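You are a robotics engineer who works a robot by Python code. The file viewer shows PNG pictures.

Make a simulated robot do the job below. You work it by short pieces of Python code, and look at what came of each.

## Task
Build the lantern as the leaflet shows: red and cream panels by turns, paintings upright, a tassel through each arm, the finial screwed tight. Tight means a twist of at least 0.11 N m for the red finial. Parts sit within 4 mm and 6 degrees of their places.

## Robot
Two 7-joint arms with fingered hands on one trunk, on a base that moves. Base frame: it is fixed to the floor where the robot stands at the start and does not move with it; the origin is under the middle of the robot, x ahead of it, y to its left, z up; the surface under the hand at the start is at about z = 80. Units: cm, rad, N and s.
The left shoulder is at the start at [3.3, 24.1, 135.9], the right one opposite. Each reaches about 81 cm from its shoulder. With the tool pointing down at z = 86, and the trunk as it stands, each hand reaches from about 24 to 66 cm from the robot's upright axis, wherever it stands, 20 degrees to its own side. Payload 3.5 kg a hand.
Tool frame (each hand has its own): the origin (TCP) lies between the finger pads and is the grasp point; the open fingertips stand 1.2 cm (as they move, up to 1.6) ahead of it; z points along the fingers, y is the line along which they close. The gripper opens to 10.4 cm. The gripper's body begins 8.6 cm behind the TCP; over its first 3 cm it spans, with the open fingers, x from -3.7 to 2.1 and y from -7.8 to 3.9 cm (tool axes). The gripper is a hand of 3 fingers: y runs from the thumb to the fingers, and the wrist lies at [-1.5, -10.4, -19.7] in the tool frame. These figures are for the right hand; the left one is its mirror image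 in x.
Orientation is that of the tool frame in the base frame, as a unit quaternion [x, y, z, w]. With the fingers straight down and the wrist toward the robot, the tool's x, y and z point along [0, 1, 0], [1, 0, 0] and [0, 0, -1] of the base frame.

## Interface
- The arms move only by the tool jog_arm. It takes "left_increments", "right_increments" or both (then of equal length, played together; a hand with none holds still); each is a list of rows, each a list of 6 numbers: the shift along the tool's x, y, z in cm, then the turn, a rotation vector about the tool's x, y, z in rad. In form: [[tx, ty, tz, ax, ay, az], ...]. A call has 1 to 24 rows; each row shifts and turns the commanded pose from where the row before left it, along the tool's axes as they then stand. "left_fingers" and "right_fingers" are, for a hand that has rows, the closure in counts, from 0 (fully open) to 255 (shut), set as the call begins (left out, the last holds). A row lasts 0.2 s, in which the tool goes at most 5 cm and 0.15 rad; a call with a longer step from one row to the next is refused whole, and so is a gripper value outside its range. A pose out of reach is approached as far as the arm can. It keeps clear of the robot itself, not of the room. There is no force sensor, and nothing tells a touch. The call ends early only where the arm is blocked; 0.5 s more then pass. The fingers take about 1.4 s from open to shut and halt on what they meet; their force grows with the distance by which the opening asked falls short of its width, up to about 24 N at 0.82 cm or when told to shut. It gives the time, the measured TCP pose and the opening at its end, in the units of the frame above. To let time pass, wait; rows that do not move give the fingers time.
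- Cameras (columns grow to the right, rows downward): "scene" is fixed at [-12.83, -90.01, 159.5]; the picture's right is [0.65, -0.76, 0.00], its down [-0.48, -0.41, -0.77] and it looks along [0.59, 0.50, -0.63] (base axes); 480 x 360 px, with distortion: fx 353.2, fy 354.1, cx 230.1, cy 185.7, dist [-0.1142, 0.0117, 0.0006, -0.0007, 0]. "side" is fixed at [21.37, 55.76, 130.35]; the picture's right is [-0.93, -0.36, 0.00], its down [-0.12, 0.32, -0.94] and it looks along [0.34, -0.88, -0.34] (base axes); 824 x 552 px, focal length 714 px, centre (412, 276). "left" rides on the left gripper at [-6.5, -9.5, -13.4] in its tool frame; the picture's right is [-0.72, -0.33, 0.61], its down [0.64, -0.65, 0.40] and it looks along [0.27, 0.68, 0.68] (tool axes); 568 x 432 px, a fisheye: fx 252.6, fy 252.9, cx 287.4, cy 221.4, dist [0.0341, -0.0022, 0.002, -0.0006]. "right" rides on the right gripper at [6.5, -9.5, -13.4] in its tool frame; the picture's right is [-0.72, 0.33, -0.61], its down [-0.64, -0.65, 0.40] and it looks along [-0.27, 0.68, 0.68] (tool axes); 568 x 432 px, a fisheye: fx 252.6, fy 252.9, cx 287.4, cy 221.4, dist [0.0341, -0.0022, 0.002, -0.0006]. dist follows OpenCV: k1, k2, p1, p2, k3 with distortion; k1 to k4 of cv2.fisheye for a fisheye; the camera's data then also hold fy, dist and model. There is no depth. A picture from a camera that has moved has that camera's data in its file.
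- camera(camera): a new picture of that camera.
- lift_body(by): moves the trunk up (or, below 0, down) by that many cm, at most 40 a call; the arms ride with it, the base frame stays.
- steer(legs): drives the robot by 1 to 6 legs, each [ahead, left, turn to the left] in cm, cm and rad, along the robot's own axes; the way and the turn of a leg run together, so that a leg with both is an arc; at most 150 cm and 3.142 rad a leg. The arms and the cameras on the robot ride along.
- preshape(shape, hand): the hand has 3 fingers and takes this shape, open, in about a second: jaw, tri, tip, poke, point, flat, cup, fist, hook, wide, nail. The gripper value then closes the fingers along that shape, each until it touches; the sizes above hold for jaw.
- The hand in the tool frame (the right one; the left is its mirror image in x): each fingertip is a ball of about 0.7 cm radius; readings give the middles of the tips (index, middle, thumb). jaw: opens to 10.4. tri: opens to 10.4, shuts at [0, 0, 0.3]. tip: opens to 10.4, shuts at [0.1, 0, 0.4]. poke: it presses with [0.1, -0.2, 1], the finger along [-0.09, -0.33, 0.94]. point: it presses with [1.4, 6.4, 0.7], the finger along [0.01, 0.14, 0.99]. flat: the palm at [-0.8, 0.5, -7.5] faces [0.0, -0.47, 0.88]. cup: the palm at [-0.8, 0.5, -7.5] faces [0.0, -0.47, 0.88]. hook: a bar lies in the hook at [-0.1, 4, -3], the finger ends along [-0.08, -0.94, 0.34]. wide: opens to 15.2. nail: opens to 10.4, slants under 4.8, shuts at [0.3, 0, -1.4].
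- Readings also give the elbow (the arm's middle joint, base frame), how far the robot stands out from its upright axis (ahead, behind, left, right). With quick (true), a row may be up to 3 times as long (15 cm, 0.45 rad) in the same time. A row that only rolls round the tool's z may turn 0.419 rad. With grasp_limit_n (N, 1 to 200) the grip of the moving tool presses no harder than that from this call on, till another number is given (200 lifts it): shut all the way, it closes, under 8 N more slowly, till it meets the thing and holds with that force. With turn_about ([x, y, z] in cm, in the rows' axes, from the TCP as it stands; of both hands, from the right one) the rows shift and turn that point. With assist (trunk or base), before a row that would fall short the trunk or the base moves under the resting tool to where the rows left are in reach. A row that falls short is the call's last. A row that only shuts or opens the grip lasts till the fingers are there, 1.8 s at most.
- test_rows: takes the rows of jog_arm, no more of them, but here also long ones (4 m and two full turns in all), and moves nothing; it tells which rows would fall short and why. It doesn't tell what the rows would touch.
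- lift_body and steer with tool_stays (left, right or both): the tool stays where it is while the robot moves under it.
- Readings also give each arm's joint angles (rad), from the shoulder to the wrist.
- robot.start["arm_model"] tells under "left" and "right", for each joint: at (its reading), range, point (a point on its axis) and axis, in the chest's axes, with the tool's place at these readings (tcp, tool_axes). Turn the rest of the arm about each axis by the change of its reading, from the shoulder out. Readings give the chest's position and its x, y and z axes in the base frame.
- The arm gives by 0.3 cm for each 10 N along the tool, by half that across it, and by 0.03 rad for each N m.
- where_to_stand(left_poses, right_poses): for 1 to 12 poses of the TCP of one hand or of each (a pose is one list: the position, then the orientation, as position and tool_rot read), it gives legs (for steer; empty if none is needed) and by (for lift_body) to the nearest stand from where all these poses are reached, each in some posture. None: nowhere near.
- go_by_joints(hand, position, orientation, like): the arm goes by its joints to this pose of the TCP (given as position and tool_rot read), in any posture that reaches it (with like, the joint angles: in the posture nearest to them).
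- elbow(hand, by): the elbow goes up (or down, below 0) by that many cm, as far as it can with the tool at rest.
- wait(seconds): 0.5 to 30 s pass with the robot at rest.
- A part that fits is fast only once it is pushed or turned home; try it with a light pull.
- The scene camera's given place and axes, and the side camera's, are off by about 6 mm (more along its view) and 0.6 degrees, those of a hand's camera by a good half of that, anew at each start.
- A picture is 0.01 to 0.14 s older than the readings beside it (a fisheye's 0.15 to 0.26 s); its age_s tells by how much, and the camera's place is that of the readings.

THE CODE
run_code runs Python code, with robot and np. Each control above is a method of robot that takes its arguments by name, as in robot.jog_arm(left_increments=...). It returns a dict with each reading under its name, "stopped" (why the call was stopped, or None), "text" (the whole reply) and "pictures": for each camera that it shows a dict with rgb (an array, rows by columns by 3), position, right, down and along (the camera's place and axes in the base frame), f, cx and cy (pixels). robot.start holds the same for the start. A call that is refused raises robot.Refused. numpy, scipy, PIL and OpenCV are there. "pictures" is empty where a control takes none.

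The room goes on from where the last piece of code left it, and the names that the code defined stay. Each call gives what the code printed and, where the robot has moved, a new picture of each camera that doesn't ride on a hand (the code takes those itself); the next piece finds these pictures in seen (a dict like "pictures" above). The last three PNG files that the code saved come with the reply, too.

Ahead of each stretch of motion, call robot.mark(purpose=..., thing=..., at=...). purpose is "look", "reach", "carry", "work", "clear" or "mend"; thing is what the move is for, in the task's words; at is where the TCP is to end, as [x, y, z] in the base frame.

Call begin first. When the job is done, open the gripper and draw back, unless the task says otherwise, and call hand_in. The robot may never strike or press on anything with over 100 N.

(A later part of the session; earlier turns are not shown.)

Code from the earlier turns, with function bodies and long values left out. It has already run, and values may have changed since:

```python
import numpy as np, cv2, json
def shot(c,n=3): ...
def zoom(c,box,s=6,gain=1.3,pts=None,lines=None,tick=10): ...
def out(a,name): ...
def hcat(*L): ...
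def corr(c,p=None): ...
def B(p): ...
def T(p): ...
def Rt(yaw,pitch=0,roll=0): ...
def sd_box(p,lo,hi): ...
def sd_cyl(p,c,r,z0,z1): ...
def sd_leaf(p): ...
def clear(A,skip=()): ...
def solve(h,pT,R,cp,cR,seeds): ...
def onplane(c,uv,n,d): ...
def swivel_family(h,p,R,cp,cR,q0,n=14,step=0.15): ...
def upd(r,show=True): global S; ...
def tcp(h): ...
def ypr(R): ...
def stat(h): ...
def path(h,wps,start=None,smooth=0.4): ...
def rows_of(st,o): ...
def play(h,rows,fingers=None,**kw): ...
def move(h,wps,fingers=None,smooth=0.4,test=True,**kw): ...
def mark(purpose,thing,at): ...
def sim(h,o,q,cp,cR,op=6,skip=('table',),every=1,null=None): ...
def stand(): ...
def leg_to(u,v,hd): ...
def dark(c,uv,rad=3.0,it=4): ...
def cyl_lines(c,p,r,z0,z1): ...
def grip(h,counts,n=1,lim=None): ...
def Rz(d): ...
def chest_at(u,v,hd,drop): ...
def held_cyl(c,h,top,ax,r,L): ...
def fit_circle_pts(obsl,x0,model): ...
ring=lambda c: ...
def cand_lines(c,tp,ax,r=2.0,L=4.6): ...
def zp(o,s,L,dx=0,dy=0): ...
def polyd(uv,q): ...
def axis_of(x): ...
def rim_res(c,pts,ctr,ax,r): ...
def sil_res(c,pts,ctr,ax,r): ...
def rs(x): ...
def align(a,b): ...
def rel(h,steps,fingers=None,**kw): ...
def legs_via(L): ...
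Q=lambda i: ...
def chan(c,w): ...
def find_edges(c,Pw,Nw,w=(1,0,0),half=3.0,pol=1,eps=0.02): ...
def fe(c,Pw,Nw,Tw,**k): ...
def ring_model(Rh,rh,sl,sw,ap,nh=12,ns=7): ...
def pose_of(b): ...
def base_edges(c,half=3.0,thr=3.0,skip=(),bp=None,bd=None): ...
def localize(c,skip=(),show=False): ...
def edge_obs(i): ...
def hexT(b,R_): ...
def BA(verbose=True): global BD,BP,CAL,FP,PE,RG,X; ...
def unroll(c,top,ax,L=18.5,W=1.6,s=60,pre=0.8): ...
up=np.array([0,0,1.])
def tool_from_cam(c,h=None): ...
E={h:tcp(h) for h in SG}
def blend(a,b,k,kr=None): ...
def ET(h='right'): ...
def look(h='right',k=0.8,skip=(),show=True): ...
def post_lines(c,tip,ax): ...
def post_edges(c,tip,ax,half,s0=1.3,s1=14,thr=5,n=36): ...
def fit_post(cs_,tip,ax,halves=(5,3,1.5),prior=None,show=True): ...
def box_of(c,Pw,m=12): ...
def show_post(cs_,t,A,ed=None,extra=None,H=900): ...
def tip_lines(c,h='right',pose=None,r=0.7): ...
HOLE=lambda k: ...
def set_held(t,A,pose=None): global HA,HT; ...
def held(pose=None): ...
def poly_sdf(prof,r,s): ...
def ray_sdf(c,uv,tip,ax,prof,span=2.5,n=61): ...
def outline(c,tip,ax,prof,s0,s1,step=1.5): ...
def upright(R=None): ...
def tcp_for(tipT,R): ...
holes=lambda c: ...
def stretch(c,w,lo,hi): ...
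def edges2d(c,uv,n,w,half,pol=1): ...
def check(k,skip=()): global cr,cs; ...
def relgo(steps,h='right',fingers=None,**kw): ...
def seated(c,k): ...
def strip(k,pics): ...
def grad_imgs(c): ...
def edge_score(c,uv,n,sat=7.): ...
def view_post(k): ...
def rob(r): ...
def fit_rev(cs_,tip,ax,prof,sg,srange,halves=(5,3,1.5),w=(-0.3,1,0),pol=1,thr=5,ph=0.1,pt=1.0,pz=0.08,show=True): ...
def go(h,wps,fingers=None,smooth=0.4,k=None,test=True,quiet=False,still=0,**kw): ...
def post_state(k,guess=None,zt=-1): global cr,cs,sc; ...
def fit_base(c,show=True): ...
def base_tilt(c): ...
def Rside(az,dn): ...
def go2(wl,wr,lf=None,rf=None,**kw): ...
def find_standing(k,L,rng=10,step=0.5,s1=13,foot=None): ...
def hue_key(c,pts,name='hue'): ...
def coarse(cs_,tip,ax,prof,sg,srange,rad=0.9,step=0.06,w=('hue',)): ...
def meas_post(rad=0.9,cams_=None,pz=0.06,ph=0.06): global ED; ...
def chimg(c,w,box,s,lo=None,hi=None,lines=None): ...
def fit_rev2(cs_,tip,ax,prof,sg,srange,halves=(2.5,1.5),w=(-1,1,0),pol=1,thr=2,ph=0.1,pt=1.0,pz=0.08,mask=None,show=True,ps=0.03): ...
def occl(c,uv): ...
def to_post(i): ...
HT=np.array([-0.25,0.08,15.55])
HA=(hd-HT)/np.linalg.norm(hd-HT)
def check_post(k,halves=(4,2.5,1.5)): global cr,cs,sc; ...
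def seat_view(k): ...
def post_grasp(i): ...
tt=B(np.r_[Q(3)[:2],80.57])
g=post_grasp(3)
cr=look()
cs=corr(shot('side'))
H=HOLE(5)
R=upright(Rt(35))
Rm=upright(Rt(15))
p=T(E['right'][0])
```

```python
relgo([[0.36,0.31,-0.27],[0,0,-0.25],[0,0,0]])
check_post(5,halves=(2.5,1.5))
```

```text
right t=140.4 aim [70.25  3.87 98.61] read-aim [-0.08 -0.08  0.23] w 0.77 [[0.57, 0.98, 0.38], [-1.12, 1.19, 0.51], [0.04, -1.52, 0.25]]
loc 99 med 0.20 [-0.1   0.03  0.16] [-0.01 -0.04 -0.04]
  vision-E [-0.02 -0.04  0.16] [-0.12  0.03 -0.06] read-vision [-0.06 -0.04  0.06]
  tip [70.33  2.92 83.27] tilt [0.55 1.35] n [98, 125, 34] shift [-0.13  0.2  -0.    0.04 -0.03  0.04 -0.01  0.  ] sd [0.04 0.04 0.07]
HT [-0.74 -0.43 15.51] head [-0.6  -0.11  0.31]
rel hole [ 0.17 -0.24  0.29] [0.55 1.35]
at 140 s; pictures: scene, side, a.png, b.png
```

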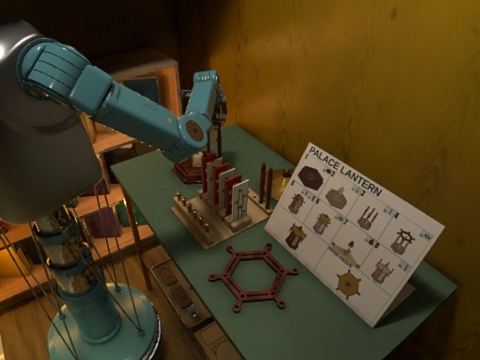

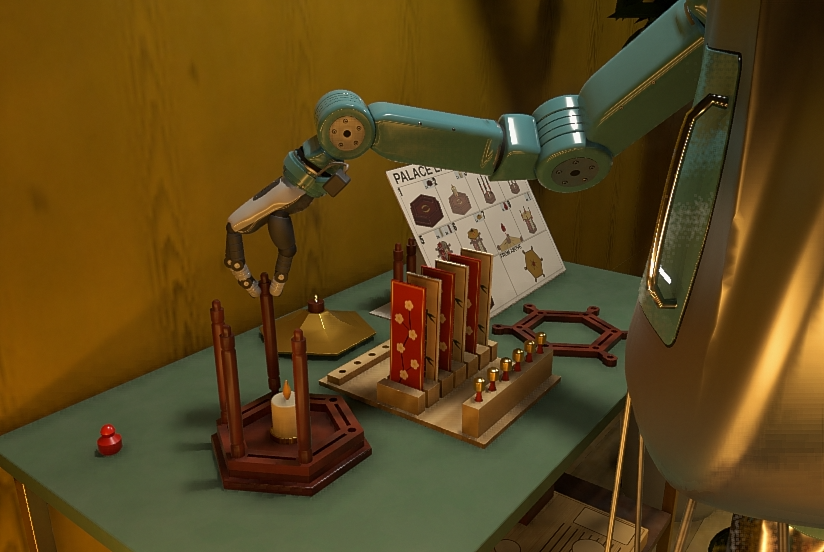

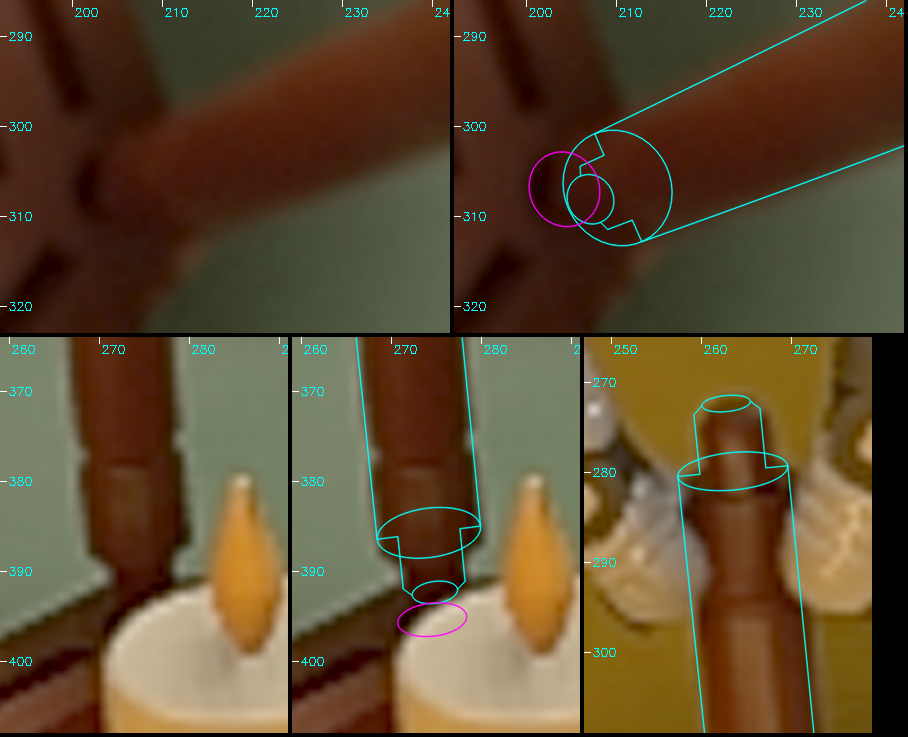

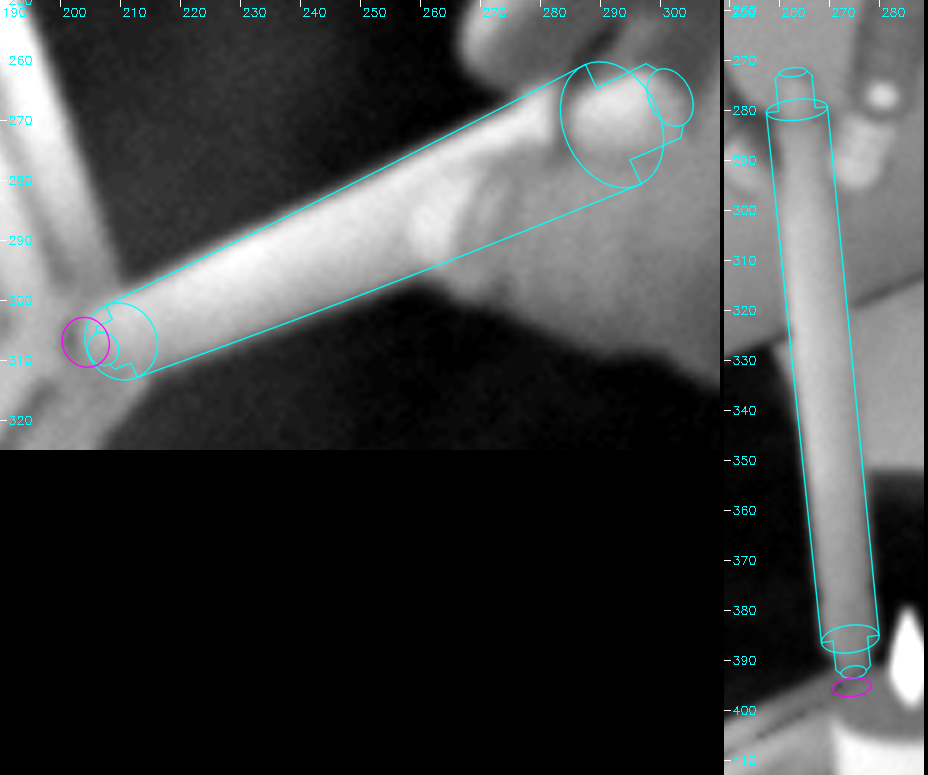

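```python
relgo([[-0.17,0.26,-0.03],[0,0,-0.25],[0,0,-0.4],[0,0,0]])
check_post(5,halves=(2.5,1.5))
```

```text
right t=141.3 aim [70.06  4.1  98.06] read-aim [-0.2  -0.11  0.08] w 0.77 [[0.57, 0.98, 0.38], [-1.12, 1.19, 0.51], [0.04, -1.52, 0.25]]
loc 92 med 0.18 [ 0.04 -0.34 -0.03] [ 0.02  0.02 -0.01]
  vision-E [-0.08  0.13  0.11] [-0.07 -0.   -0.01] read-vision [-0.12 -0.24 -0.04]
  tip [70.11  3.22 82.69] tilt [0.5  1.69] n [87, 122, 30] shift [ 0.    0.09 -0.01  0.01  0.02  0.04 -0.01  0.01] sd [0.05 0.04 0.09]
HT [-0.83 -0.46 15.49] head [-0.61 -0.11  0.29]
rel hole [-0.05  0.06 -0.29] [0.5  1.69]
at 141 s; pictures: scene, side, a.png, b.png
```

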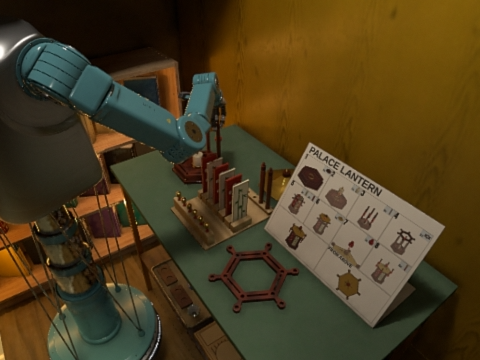

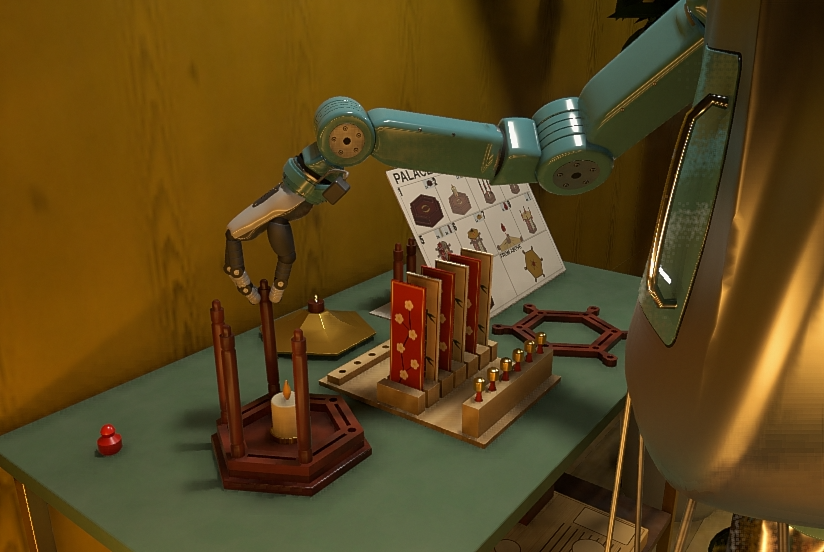

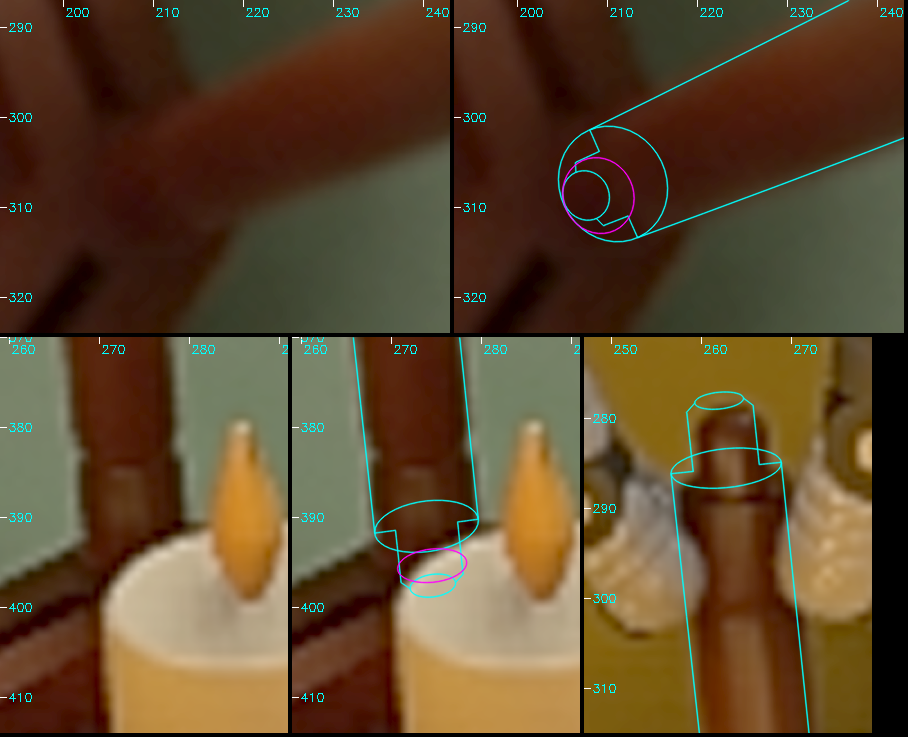

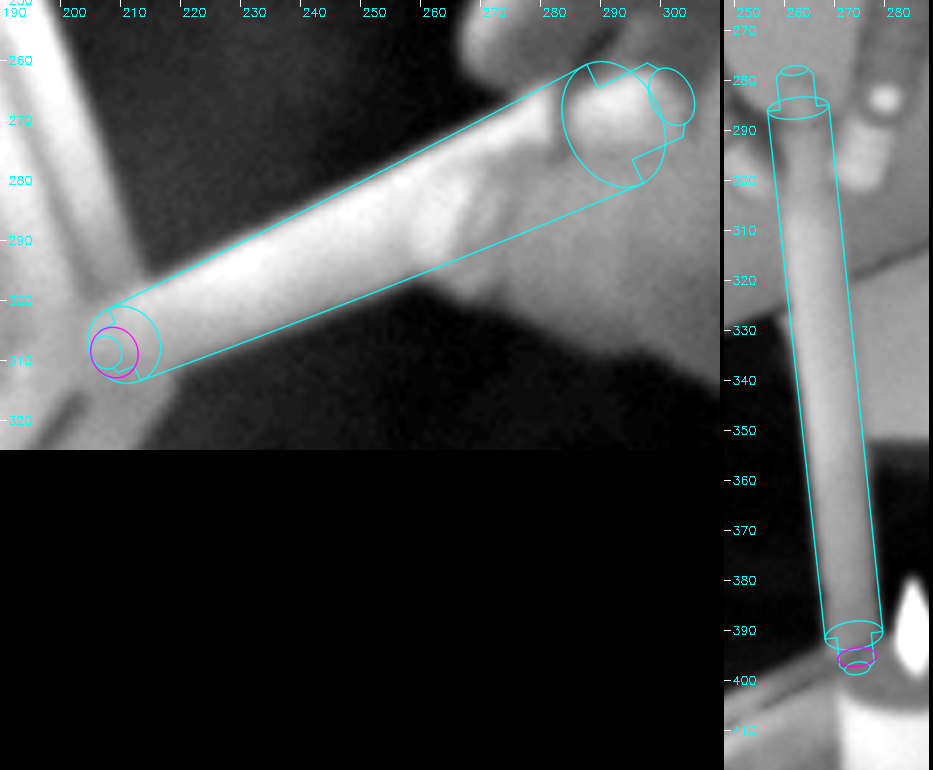

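```python
relgo([[-0.04,-0.22,-0.25],[-0.03,-0.22,-0.25],[0,0,0]])
cr=look(); cs=corr(shot('side'))
out(seat_view(5),'a.png')
```

```text
right t=142.2 aim [69.93  3.76 97.65] read-aim [-0.09 -0.26  0.07] w 0.77 [[0.57, 0.98, 0.38], [-1.12, 1.19, 0.51], [0.02, -1.39, 0.32]]
loc 92 med 0.19 [-0.2  -0.16  0.22] [ 0.07 -0.03  0.05]
  vision-E [ 0.09 -0.04 -0.13] [ 0.14  0.04 -0.02] read-vision [-0.19 -0.21  0.2 ]
at 142 s; pictures: scene, side, a.png
```

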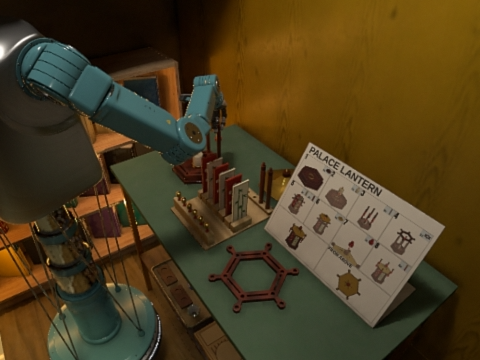

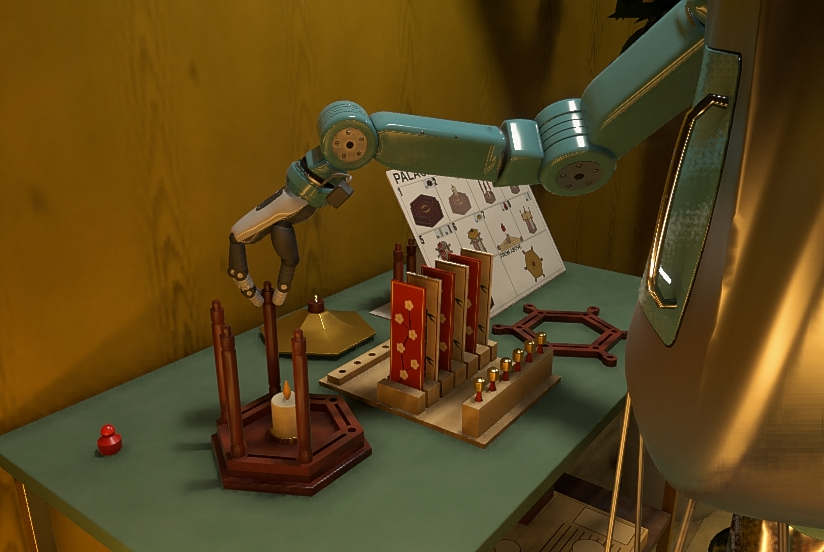

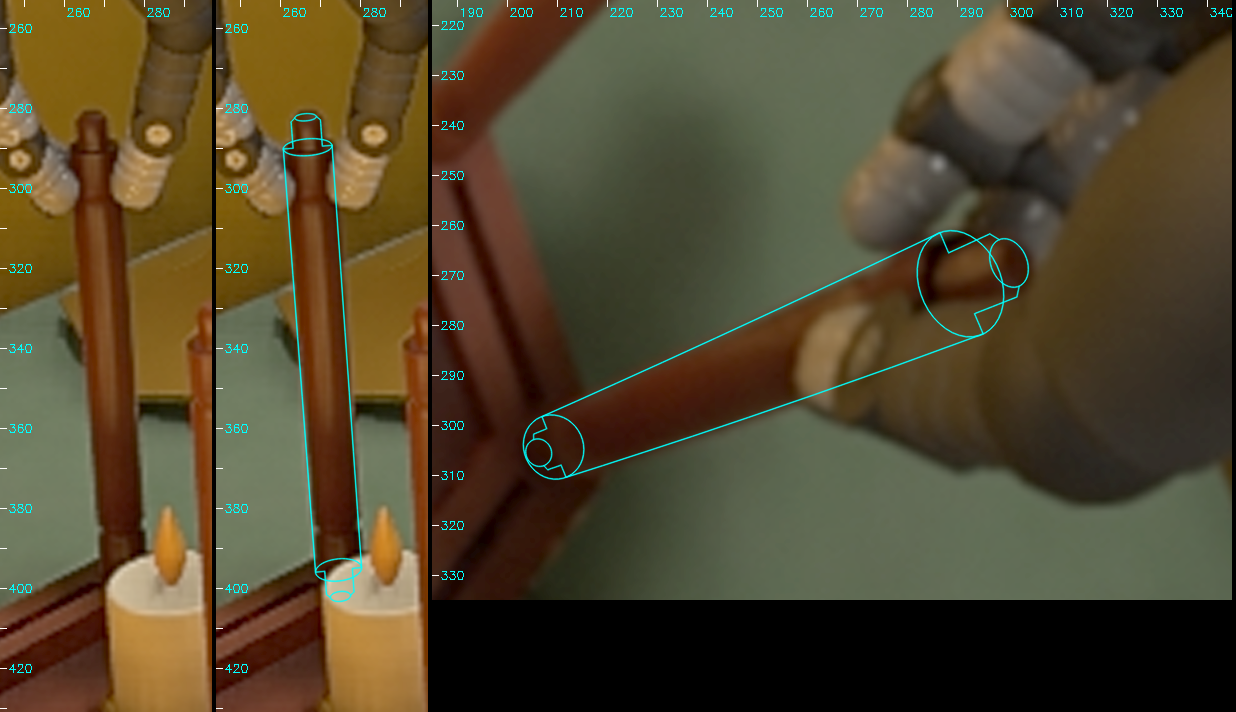

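```python
mark('clear','post',T(E['right'][0])+[0,0,4])
grip('right',175,1)
PLACED=[1,0,2,5]
def post_grasp(i): return np.r_[Q(i)[:2]+[-0.05,0.25],96.2]
to_post(4)
cr=look(); cs=corr(shot('side'))
tt=B(np.r_[Q(4)[:2],80.57])
out(hcat(zoom(cs,(360,215,440,365),5,1.5,lines=post_lines(cs,tt,up)),zoom(cr,(185,215,345,335),5,1.5,lines=post_lines(cr,tt,up))),'a.png')
```

```text
right t=143.6 width 3.11 [[0.63, 2.42, 0.32], [-1.1, 2.39, 0.48], [-0.08, -2.4, 0.22]]
right t=146.3 aim [ 69.36 -22.78  99.6 ] read-aim [-0.15  0.02  0.14] [-0.13  0.39  0.11] w 3.14 q [ 0.26  0.93 -0.26  1.74  0.55 -1.17  0.71] elb [ 35.35 -39.18 118.24]
loc 54 med 0.11 [ 0.02 -0.11  0.07] [0.12 0.03 0.03]
  vision-E [ 0.1  -0.15  0.01] [-0.    0.04  0.18] read-vision [-0.28  0.14  0.13]
at 146 s; pictures: scene, side, a.png
```

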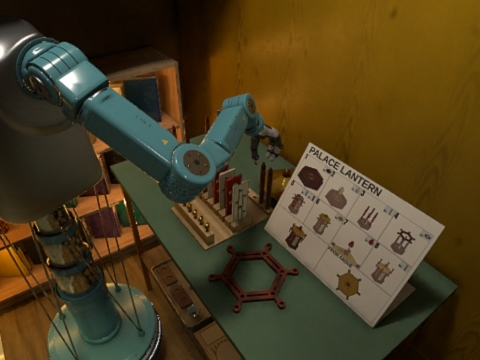

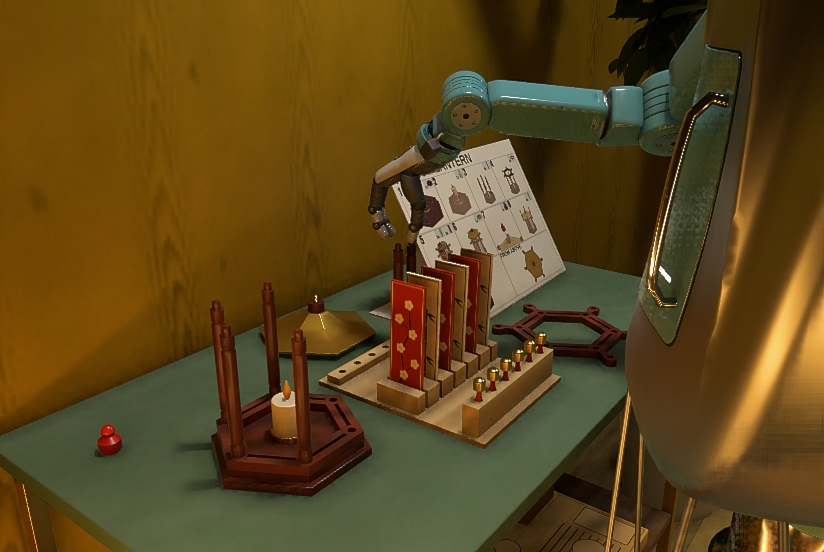

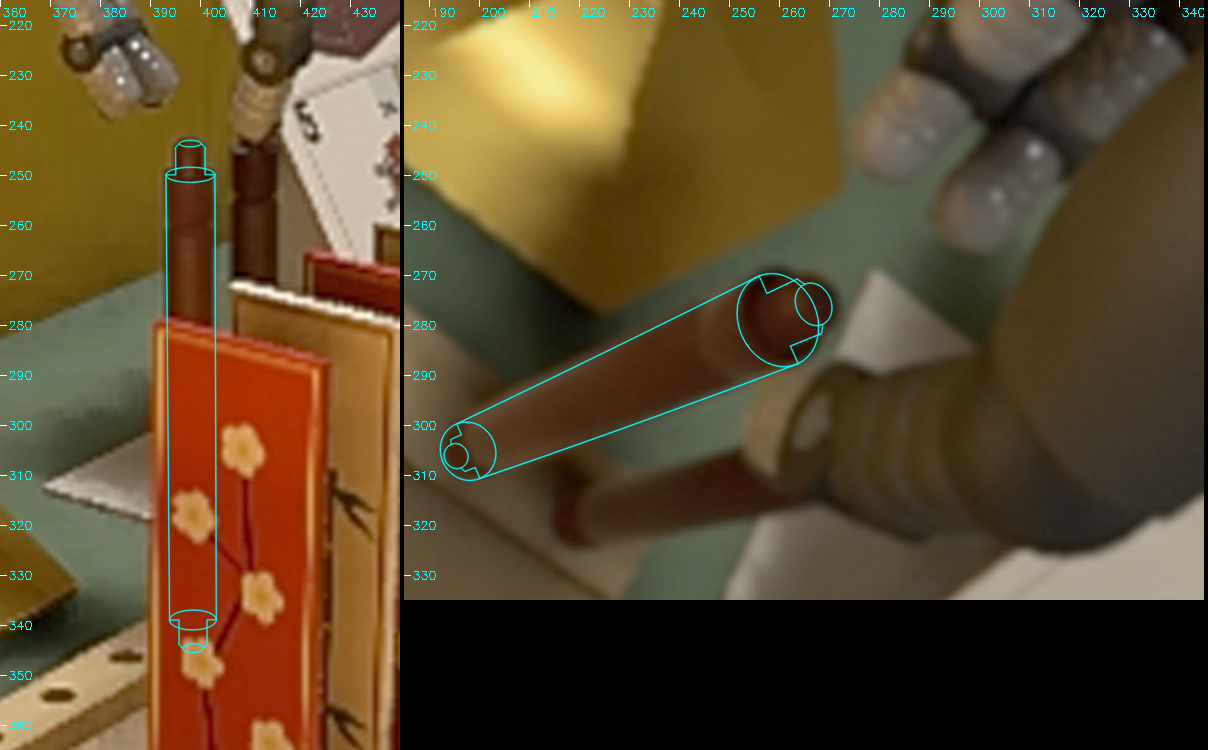

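```python
g=post_grasp(4)
go('right',[(g,Rt(0),1.5)])
grip('right',229,1)
cr=look(); cs=corr(shot('side'))
out(hcat(zoom(cs,(360,215,440,365),5,1.5,lines=post_lines(cs,tt,up)),zoom(cr,(185,215,345,335),5,1.5,lines=post_lines(cr,tt,up))),'a.png')
```

```text
right t=147.8 aim [ 69.36 -22.78  96.2 ] read-aim [-0.24 -0.14  0.2 ] [-0.13  0.39  0.11] w 3.14 q [ 0.24  0.9  -0.31  1.67  0.51 -1.08  0.72] elb [ 35.08 -38.95 117.31]
right t=149.1 width 1.15 [[0.66, 1.04, 0.23], [-1.1, 1.3, 0.42], [-0.07, -1.11, 0.24]]
loc 48 med 0.14 [ 0.   -0.06  0.08] [ 0.24 -0.03 -0.02]
  vision-E [ 0.02 -0.11  0.13] [-0.09  0.13  0.39] read-vision [-0.26 -0.04  0.09]
at 149 s; pictures: scene, side, a.png
```

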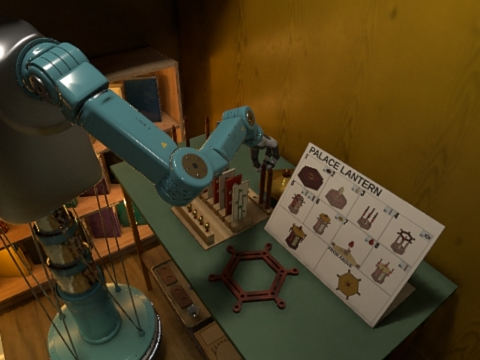

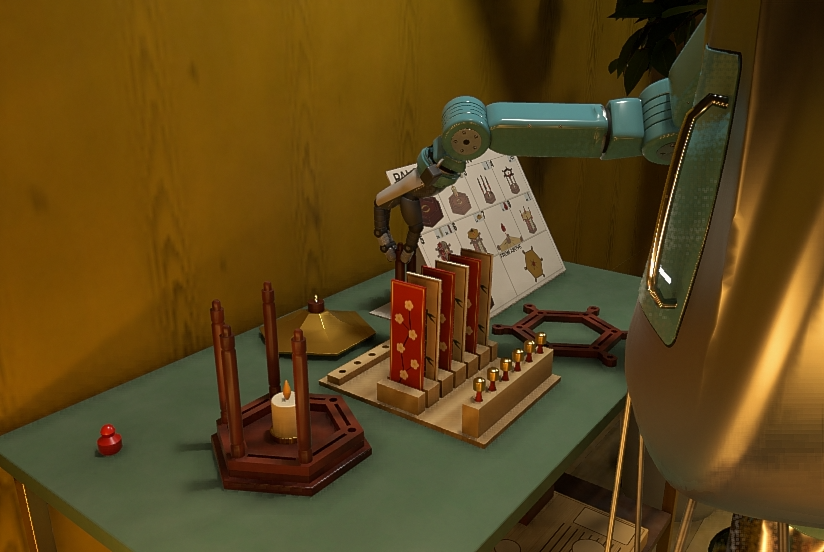

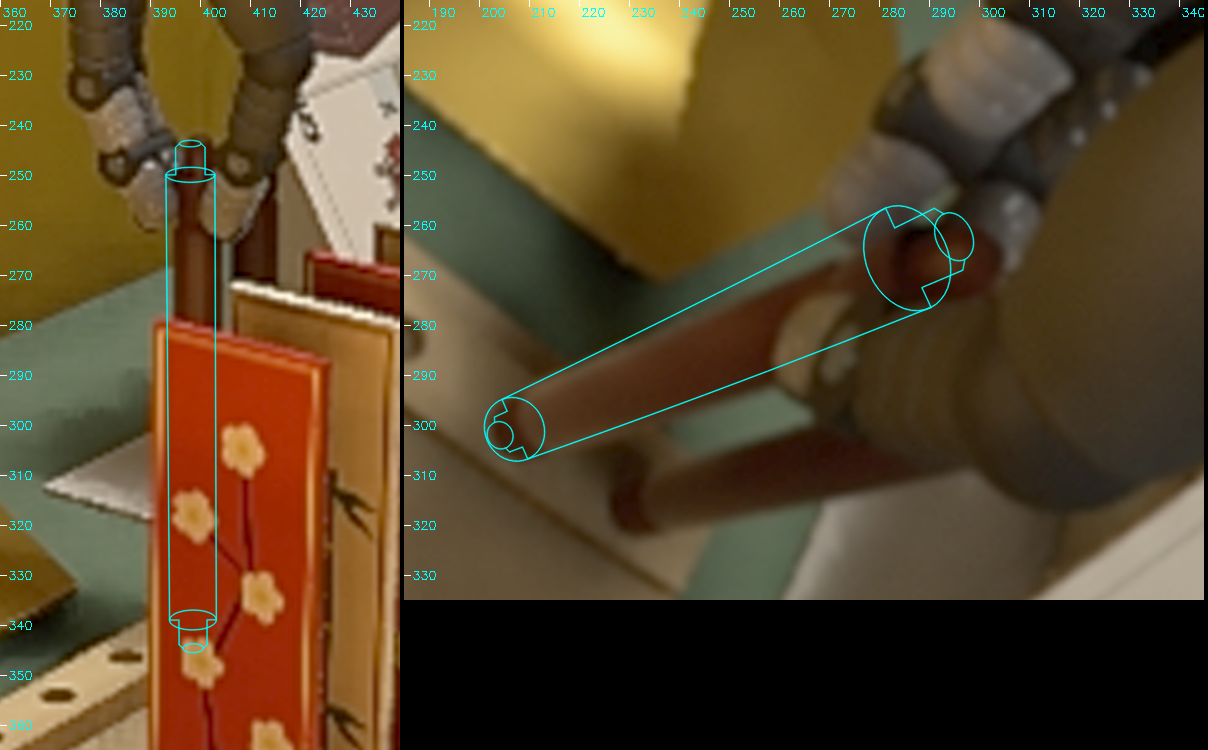

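```python
H=HOLE(3); mark('carry','post',H+[0,0,14.6])
pz,Rz_=tool_from_cam(cr); tipT=Rz_.T@(tt-pz); print(tipT)
HT=np.array([tipT[0]-0.1,tipT[1]-0.2,tipT[2]]); hd=np.array([-0.5,0.0,tipT[2]-15.2]); HA=(hd-HT)/np.linalg.norm(hd-HT)
R=upright(Rt(35)); Rm=upright(Rt(18)); p=T(E['right'][0])
go('right',[(p+[0,0.2,3],None,1.2),(np.array([67.5,-8,101.5]),Rm,3.5),(np.array([60.5,-3,101.2]),R,3.2),(tcp_for(H+[0.6,-1.8,1.9],R),R,2.8),(tcp_for(H+[0,0,0.6],R),R,1.2)],still=1)
check_post(3)
```

```text
[-0.11  0.07 15.76]
right t=152.6 aim [56.22  3.86 99.34] read-aim [0.04 0.09 0.07] [-0.08  0.17 -0.31] w 0.78 q [ 0.44  0.53 -0.71  2.    0.32 -1.37  0.59] elb [ 37.27 -28.01 112.56]
loc 90 med 0.16 [-0.01 -0.07  0.01] [0.04 0.04 0.  ]
  vision-E [0.   0.05 0.01] [ 0.06 -0.12 -0.08] read-vision [-0.04 -0.02  0.08]
  tip [56.62  3.28 83.58] tilt [-0.35  1.15] n [76, 139, 3] shift [ 0.07  0.27  0.06 -0.05  0.   -0.02 -0.06  0.  ] sd [0.04 0.05 0.06]
HT [-0.45 -0.29 15.76] head [-0.43 -0.04  0.56]
rel hole [ 0.1  -0.17  0.59] [-0.35  1.15]
at 153 s; pictures: scene, side, a.png, b.png
```

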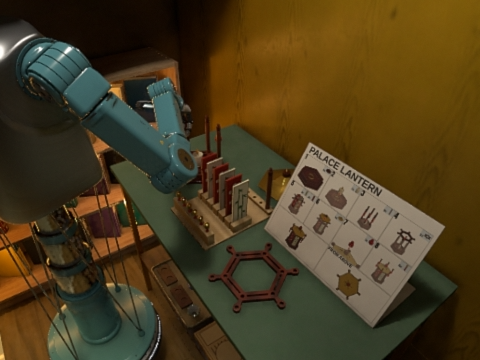

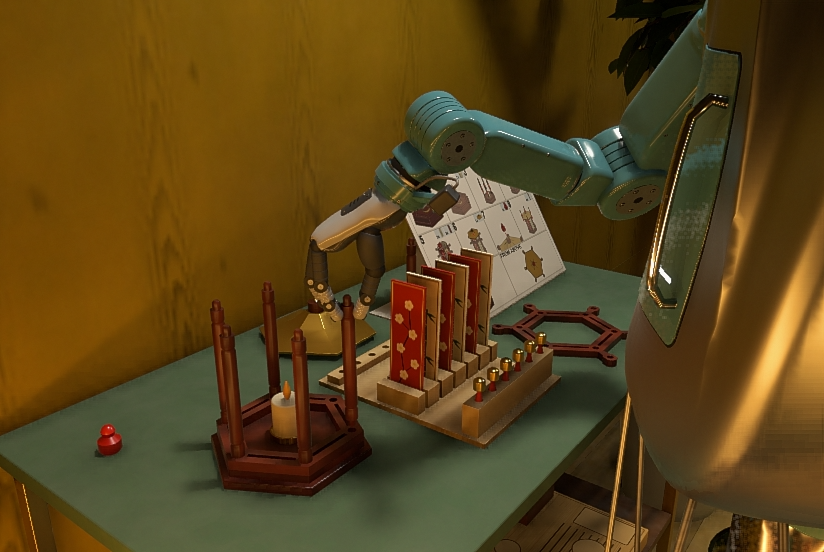

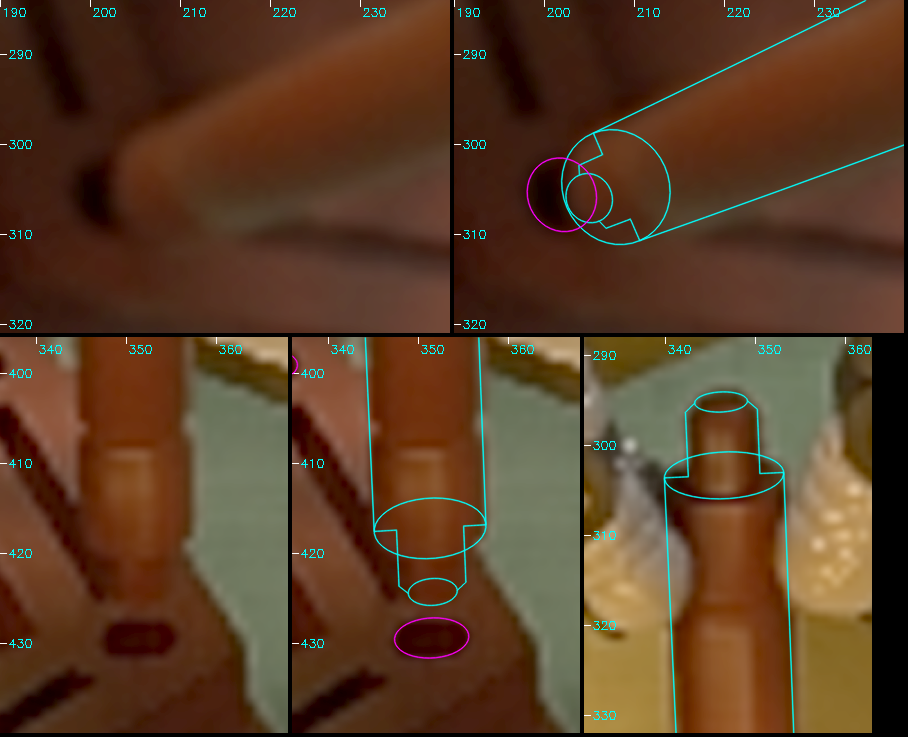

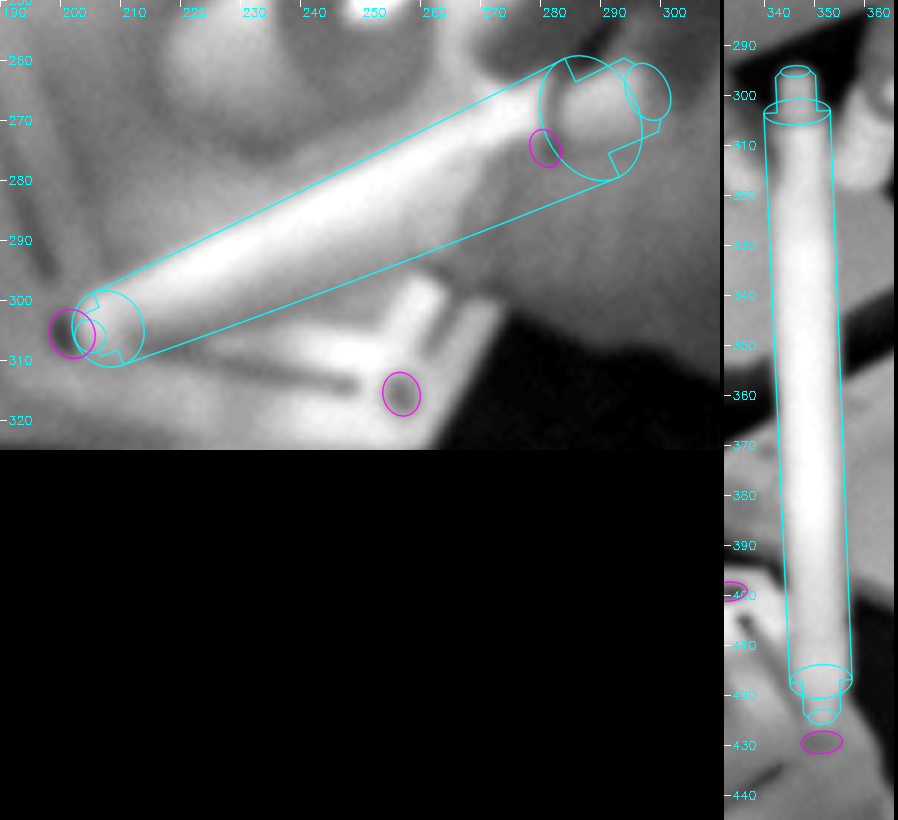

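```python
relgo([[-0.15,0.21,-0.22],[0,0,-0.25],[0,0,0]])
check_post(3,halves=(2.5,1.5))
```

```text
right t=153.4 aim [56.15  4.16 98.86] read-aim [-0.07  0.17 -0.08] w 0.78 [[0.6, 1.12, 0.47], [-1.1, 1.19, 0.38], [0.14, -1.34, 0.29]]
loc 84 med 0.13 [ 0.03 -0.2   0.06] [ 0.04  0.02 -0.  ]
  vision-E [-0.02  0.22  0.04] [ 0.06  0.06 -0.  ] read-vision [-0.06 -0.05 -0.12]
  tip [56.56  3.43 83.15] tilt [-0.97  2.25] n [84, 140, 6] shift [-0.05  0.3   0.05 -0.04 -0.01 -0.06 -0.06  0.  ] sd [0.04 0.04 0.06]
HT [-0.75 -0.34 15.76] head [-0.38 -0.07  0.57]
rel hole [ 0.04 -0.02  0.16] [-0.97  2.25]
at 153 s; pictures: scene, side, a.png, b.png
```

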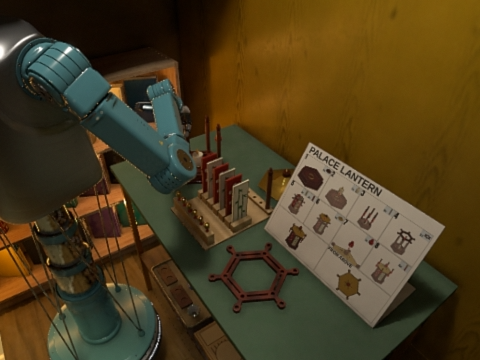

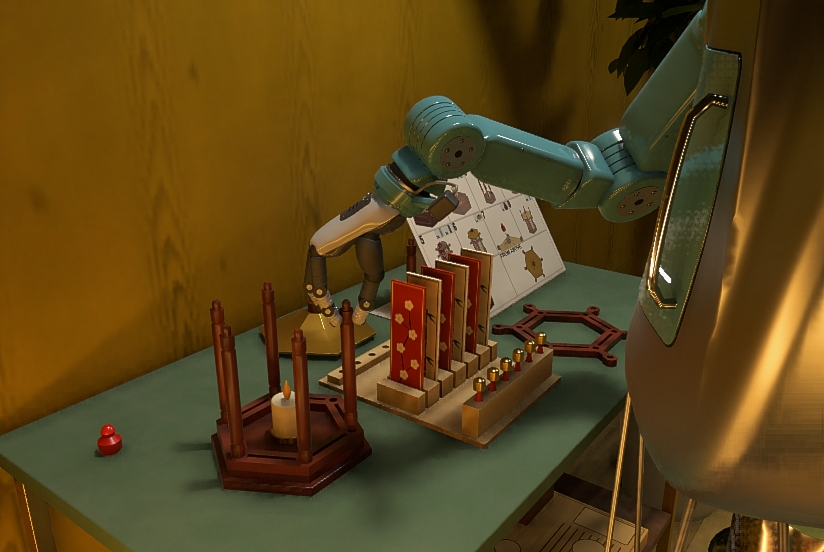

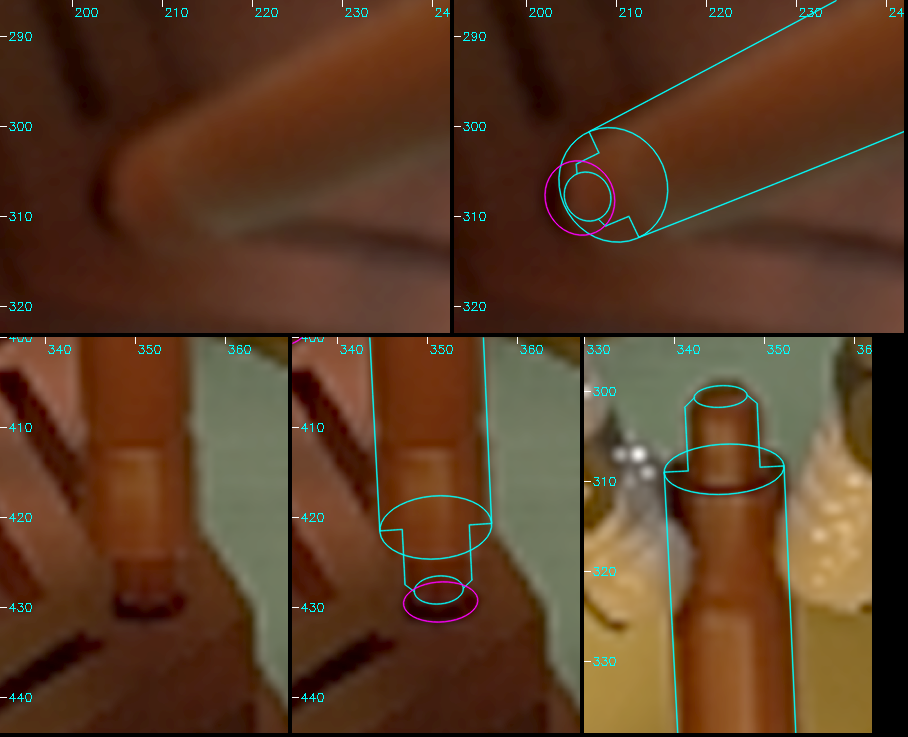

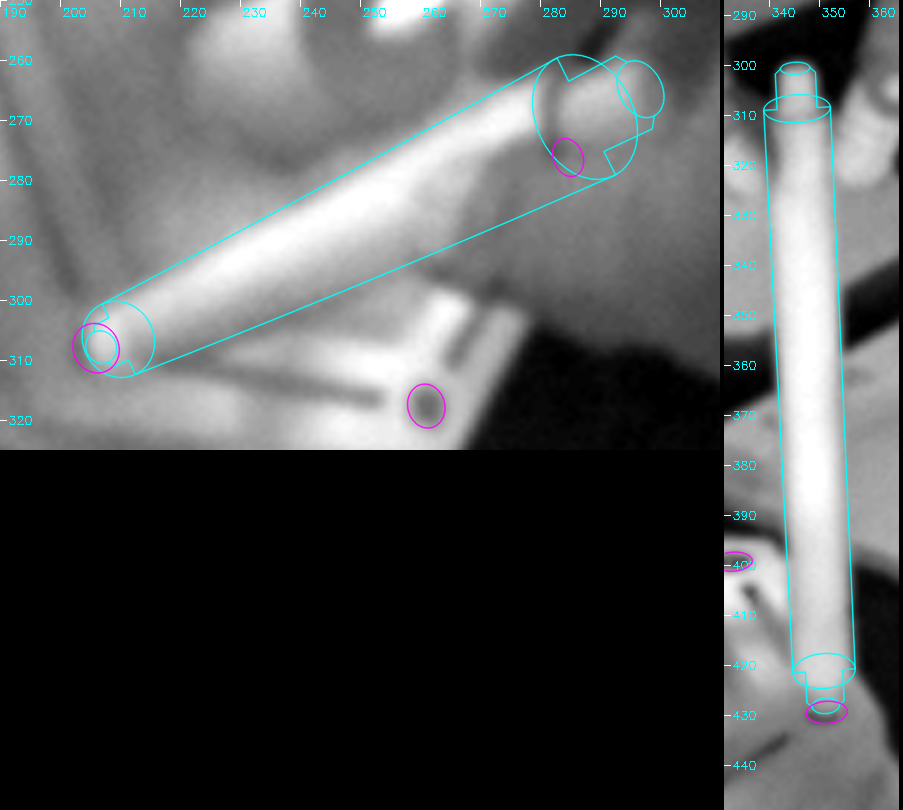

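```python
relgo([[-0.06,0.08,-0.35],[0,0,-0.3],[0.13,-0.32,-0.3],[0.13,-0.32,-0.25],[0,0,0]])
cr=look(); cs=corr(shot('side'))
out(seat_view(3),'a.png')
```

```text
right t=154.8 aim [56.33  3.78 97.69] read-aim [-0.04 -0.21  0.01] w 0.79 [[0.6, 1.12, 0.47], [-1.1, 1.19, 0.38], [0.14, -1.34, 0.29]]
loc 77 med 0.13 [-0.15 -0.02  0.09] [ 0.06 -0.06 -0.06]
  vision-E [-0.08  0.01 -0.07] [-0.06 -0.02  0.03] read-vision [ 0.05 -0.23  0.09]
at 155 s; pictures: scene, side, a.png
```

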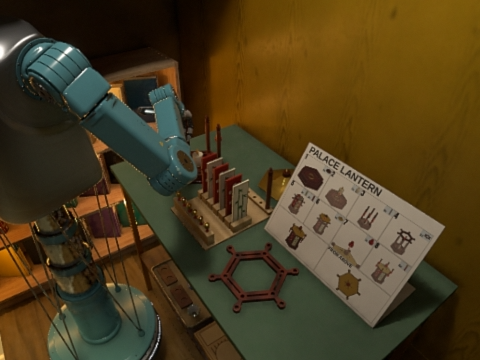

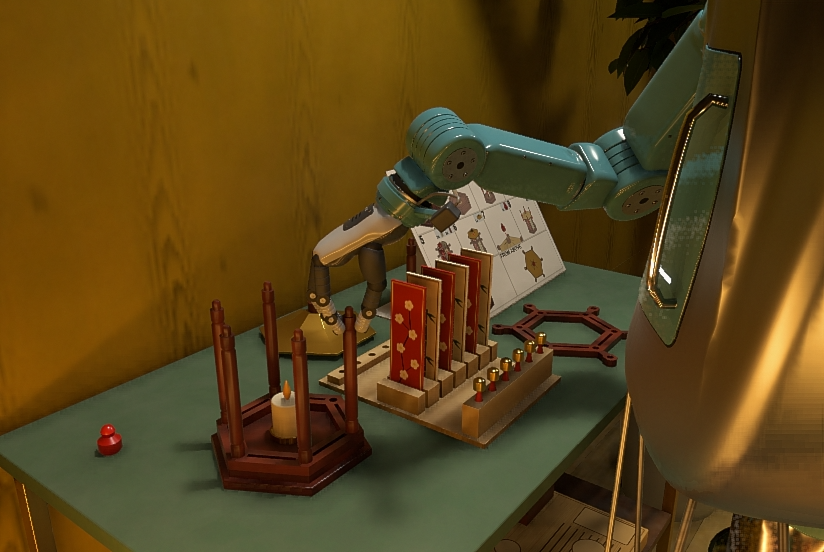

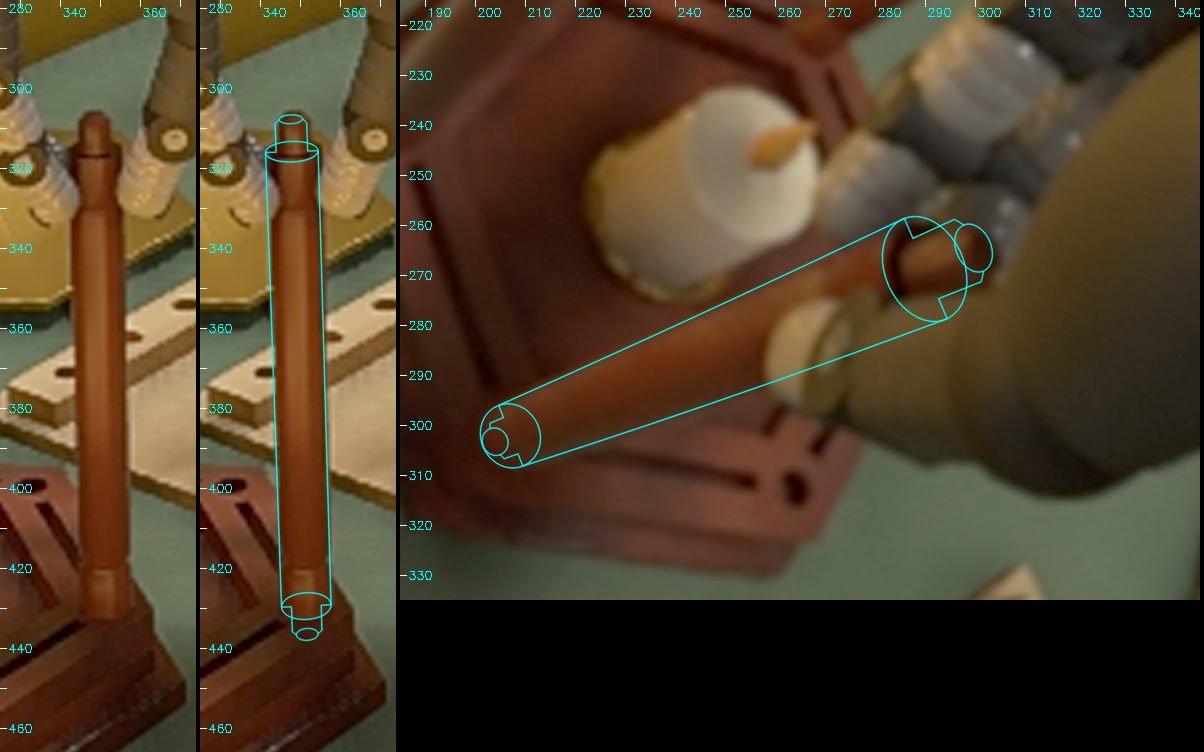

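```python
mark('clear','post',T(E['right'][0])+[0,0,4])
grip('right',175,1)
PLACED=[1,0,2,5,3]
to_post(5)
cr=look(k=0.5); cs=corr(shot('side'))
tt=B(np.r_[Q(5)[:2],80.57])
out(hcat(zoom(cs,(370,205,450,355),5,1.5,lines=post_lines(cs,tt,up)),zoom(cr,(185,215,345,335),5,1.5,lines=post_lines(cr,tt,up))),'a.png')
```

```text
right t=156.4 width 3.16 [[0.6, 2.43, 0.43], [-1.11, 2.4, 0.38], [0.0, -2.37, 0.33]]
right t=159.5 aim [ 69.37 -26.15  99.6 ] read-aim [-0.06 -0.03  0.07] [-0.27  0.21 -0.05] w 3.18 q [ 0.18  1.   -0.2   1.72  0.62 -1.09  0.68] elb [ 34.37 -41.45 119.53]
loc 44 med 0.13 [0.06 0.02 0.02] [ 0.24 -0.   -0.05]
  vision-E [ 0.04 -0.28  0.02] [ 0.04 -0.08  0.12] read-vision [-0.14  0.23  0.07]
at 160 s; pictures: scene, side, a.png
```

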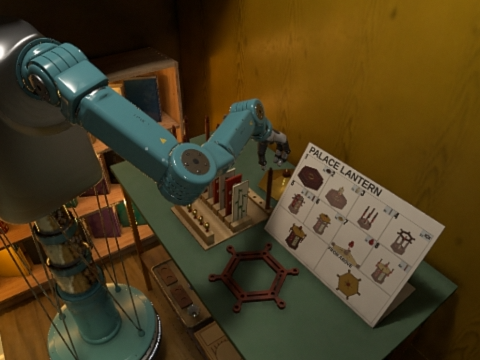

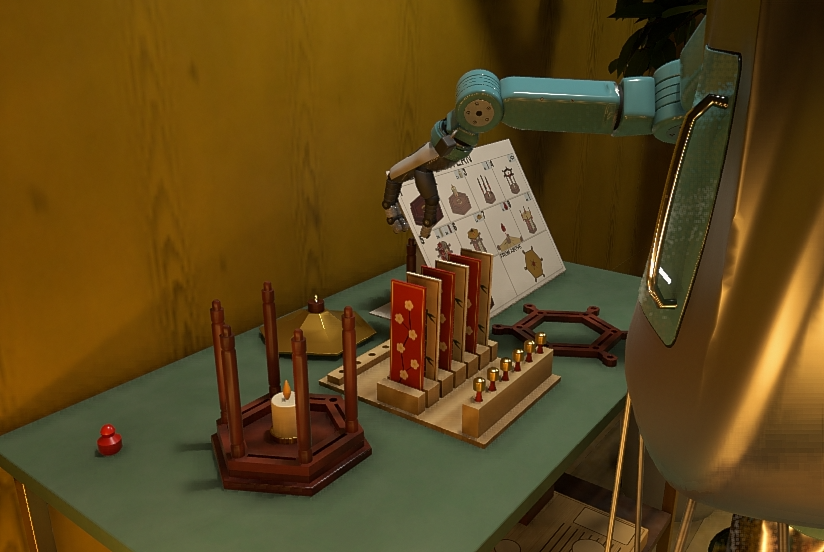

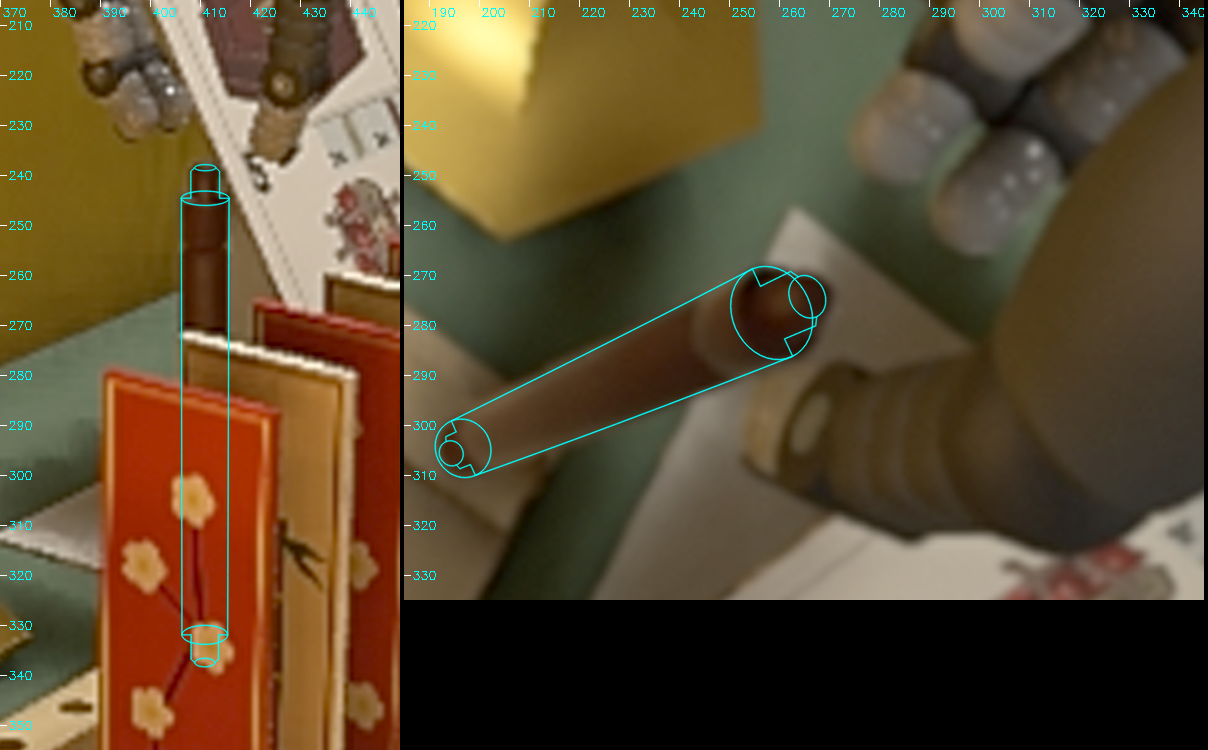

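```python
g=post_grasp(5)+[0,0.1,0]
go('right',[(g,Rt(0),1.5)])
grip('right',229,1)
cr=look(k=0.5); cs=corr(shot('side'))
out(hcat(zoom(cs,(370,205,450,355),5,1.5,lines=post_lines(cs,tt,up)),zoom(cr,(185,215,345,335),5,1.5,lines=post_lines(cr,tt,up))),'a.png')
```

```text
right t=160.8 aim [ 69.37 -26.05  96.2 ] read-aim [-0.26 -0.14 -0.05] [-0.27  0.21 -0.05] w 3.18 q [ 0.16  0.95 -0.23  1.65  0.56 -1.02  0.67] elb [ 33.8  -40.48 118.12]
right t=162.1 width 1.13 [[0.59, 1.31, 0.34], [-1.17, 1.31, 0.38], [0.0, -1.36, 0.33]]
loc 32 med 0.14 [ 0.02 -0.14  0.14] [0.08 0.06 0.01]
  vision-E [-0.12 -0.15 -0.01] [-0.22 -0.09  0.11] read-vision [-0.15  0.01 -0.01]
at 162 s; pictures: scene, side, a.png
```

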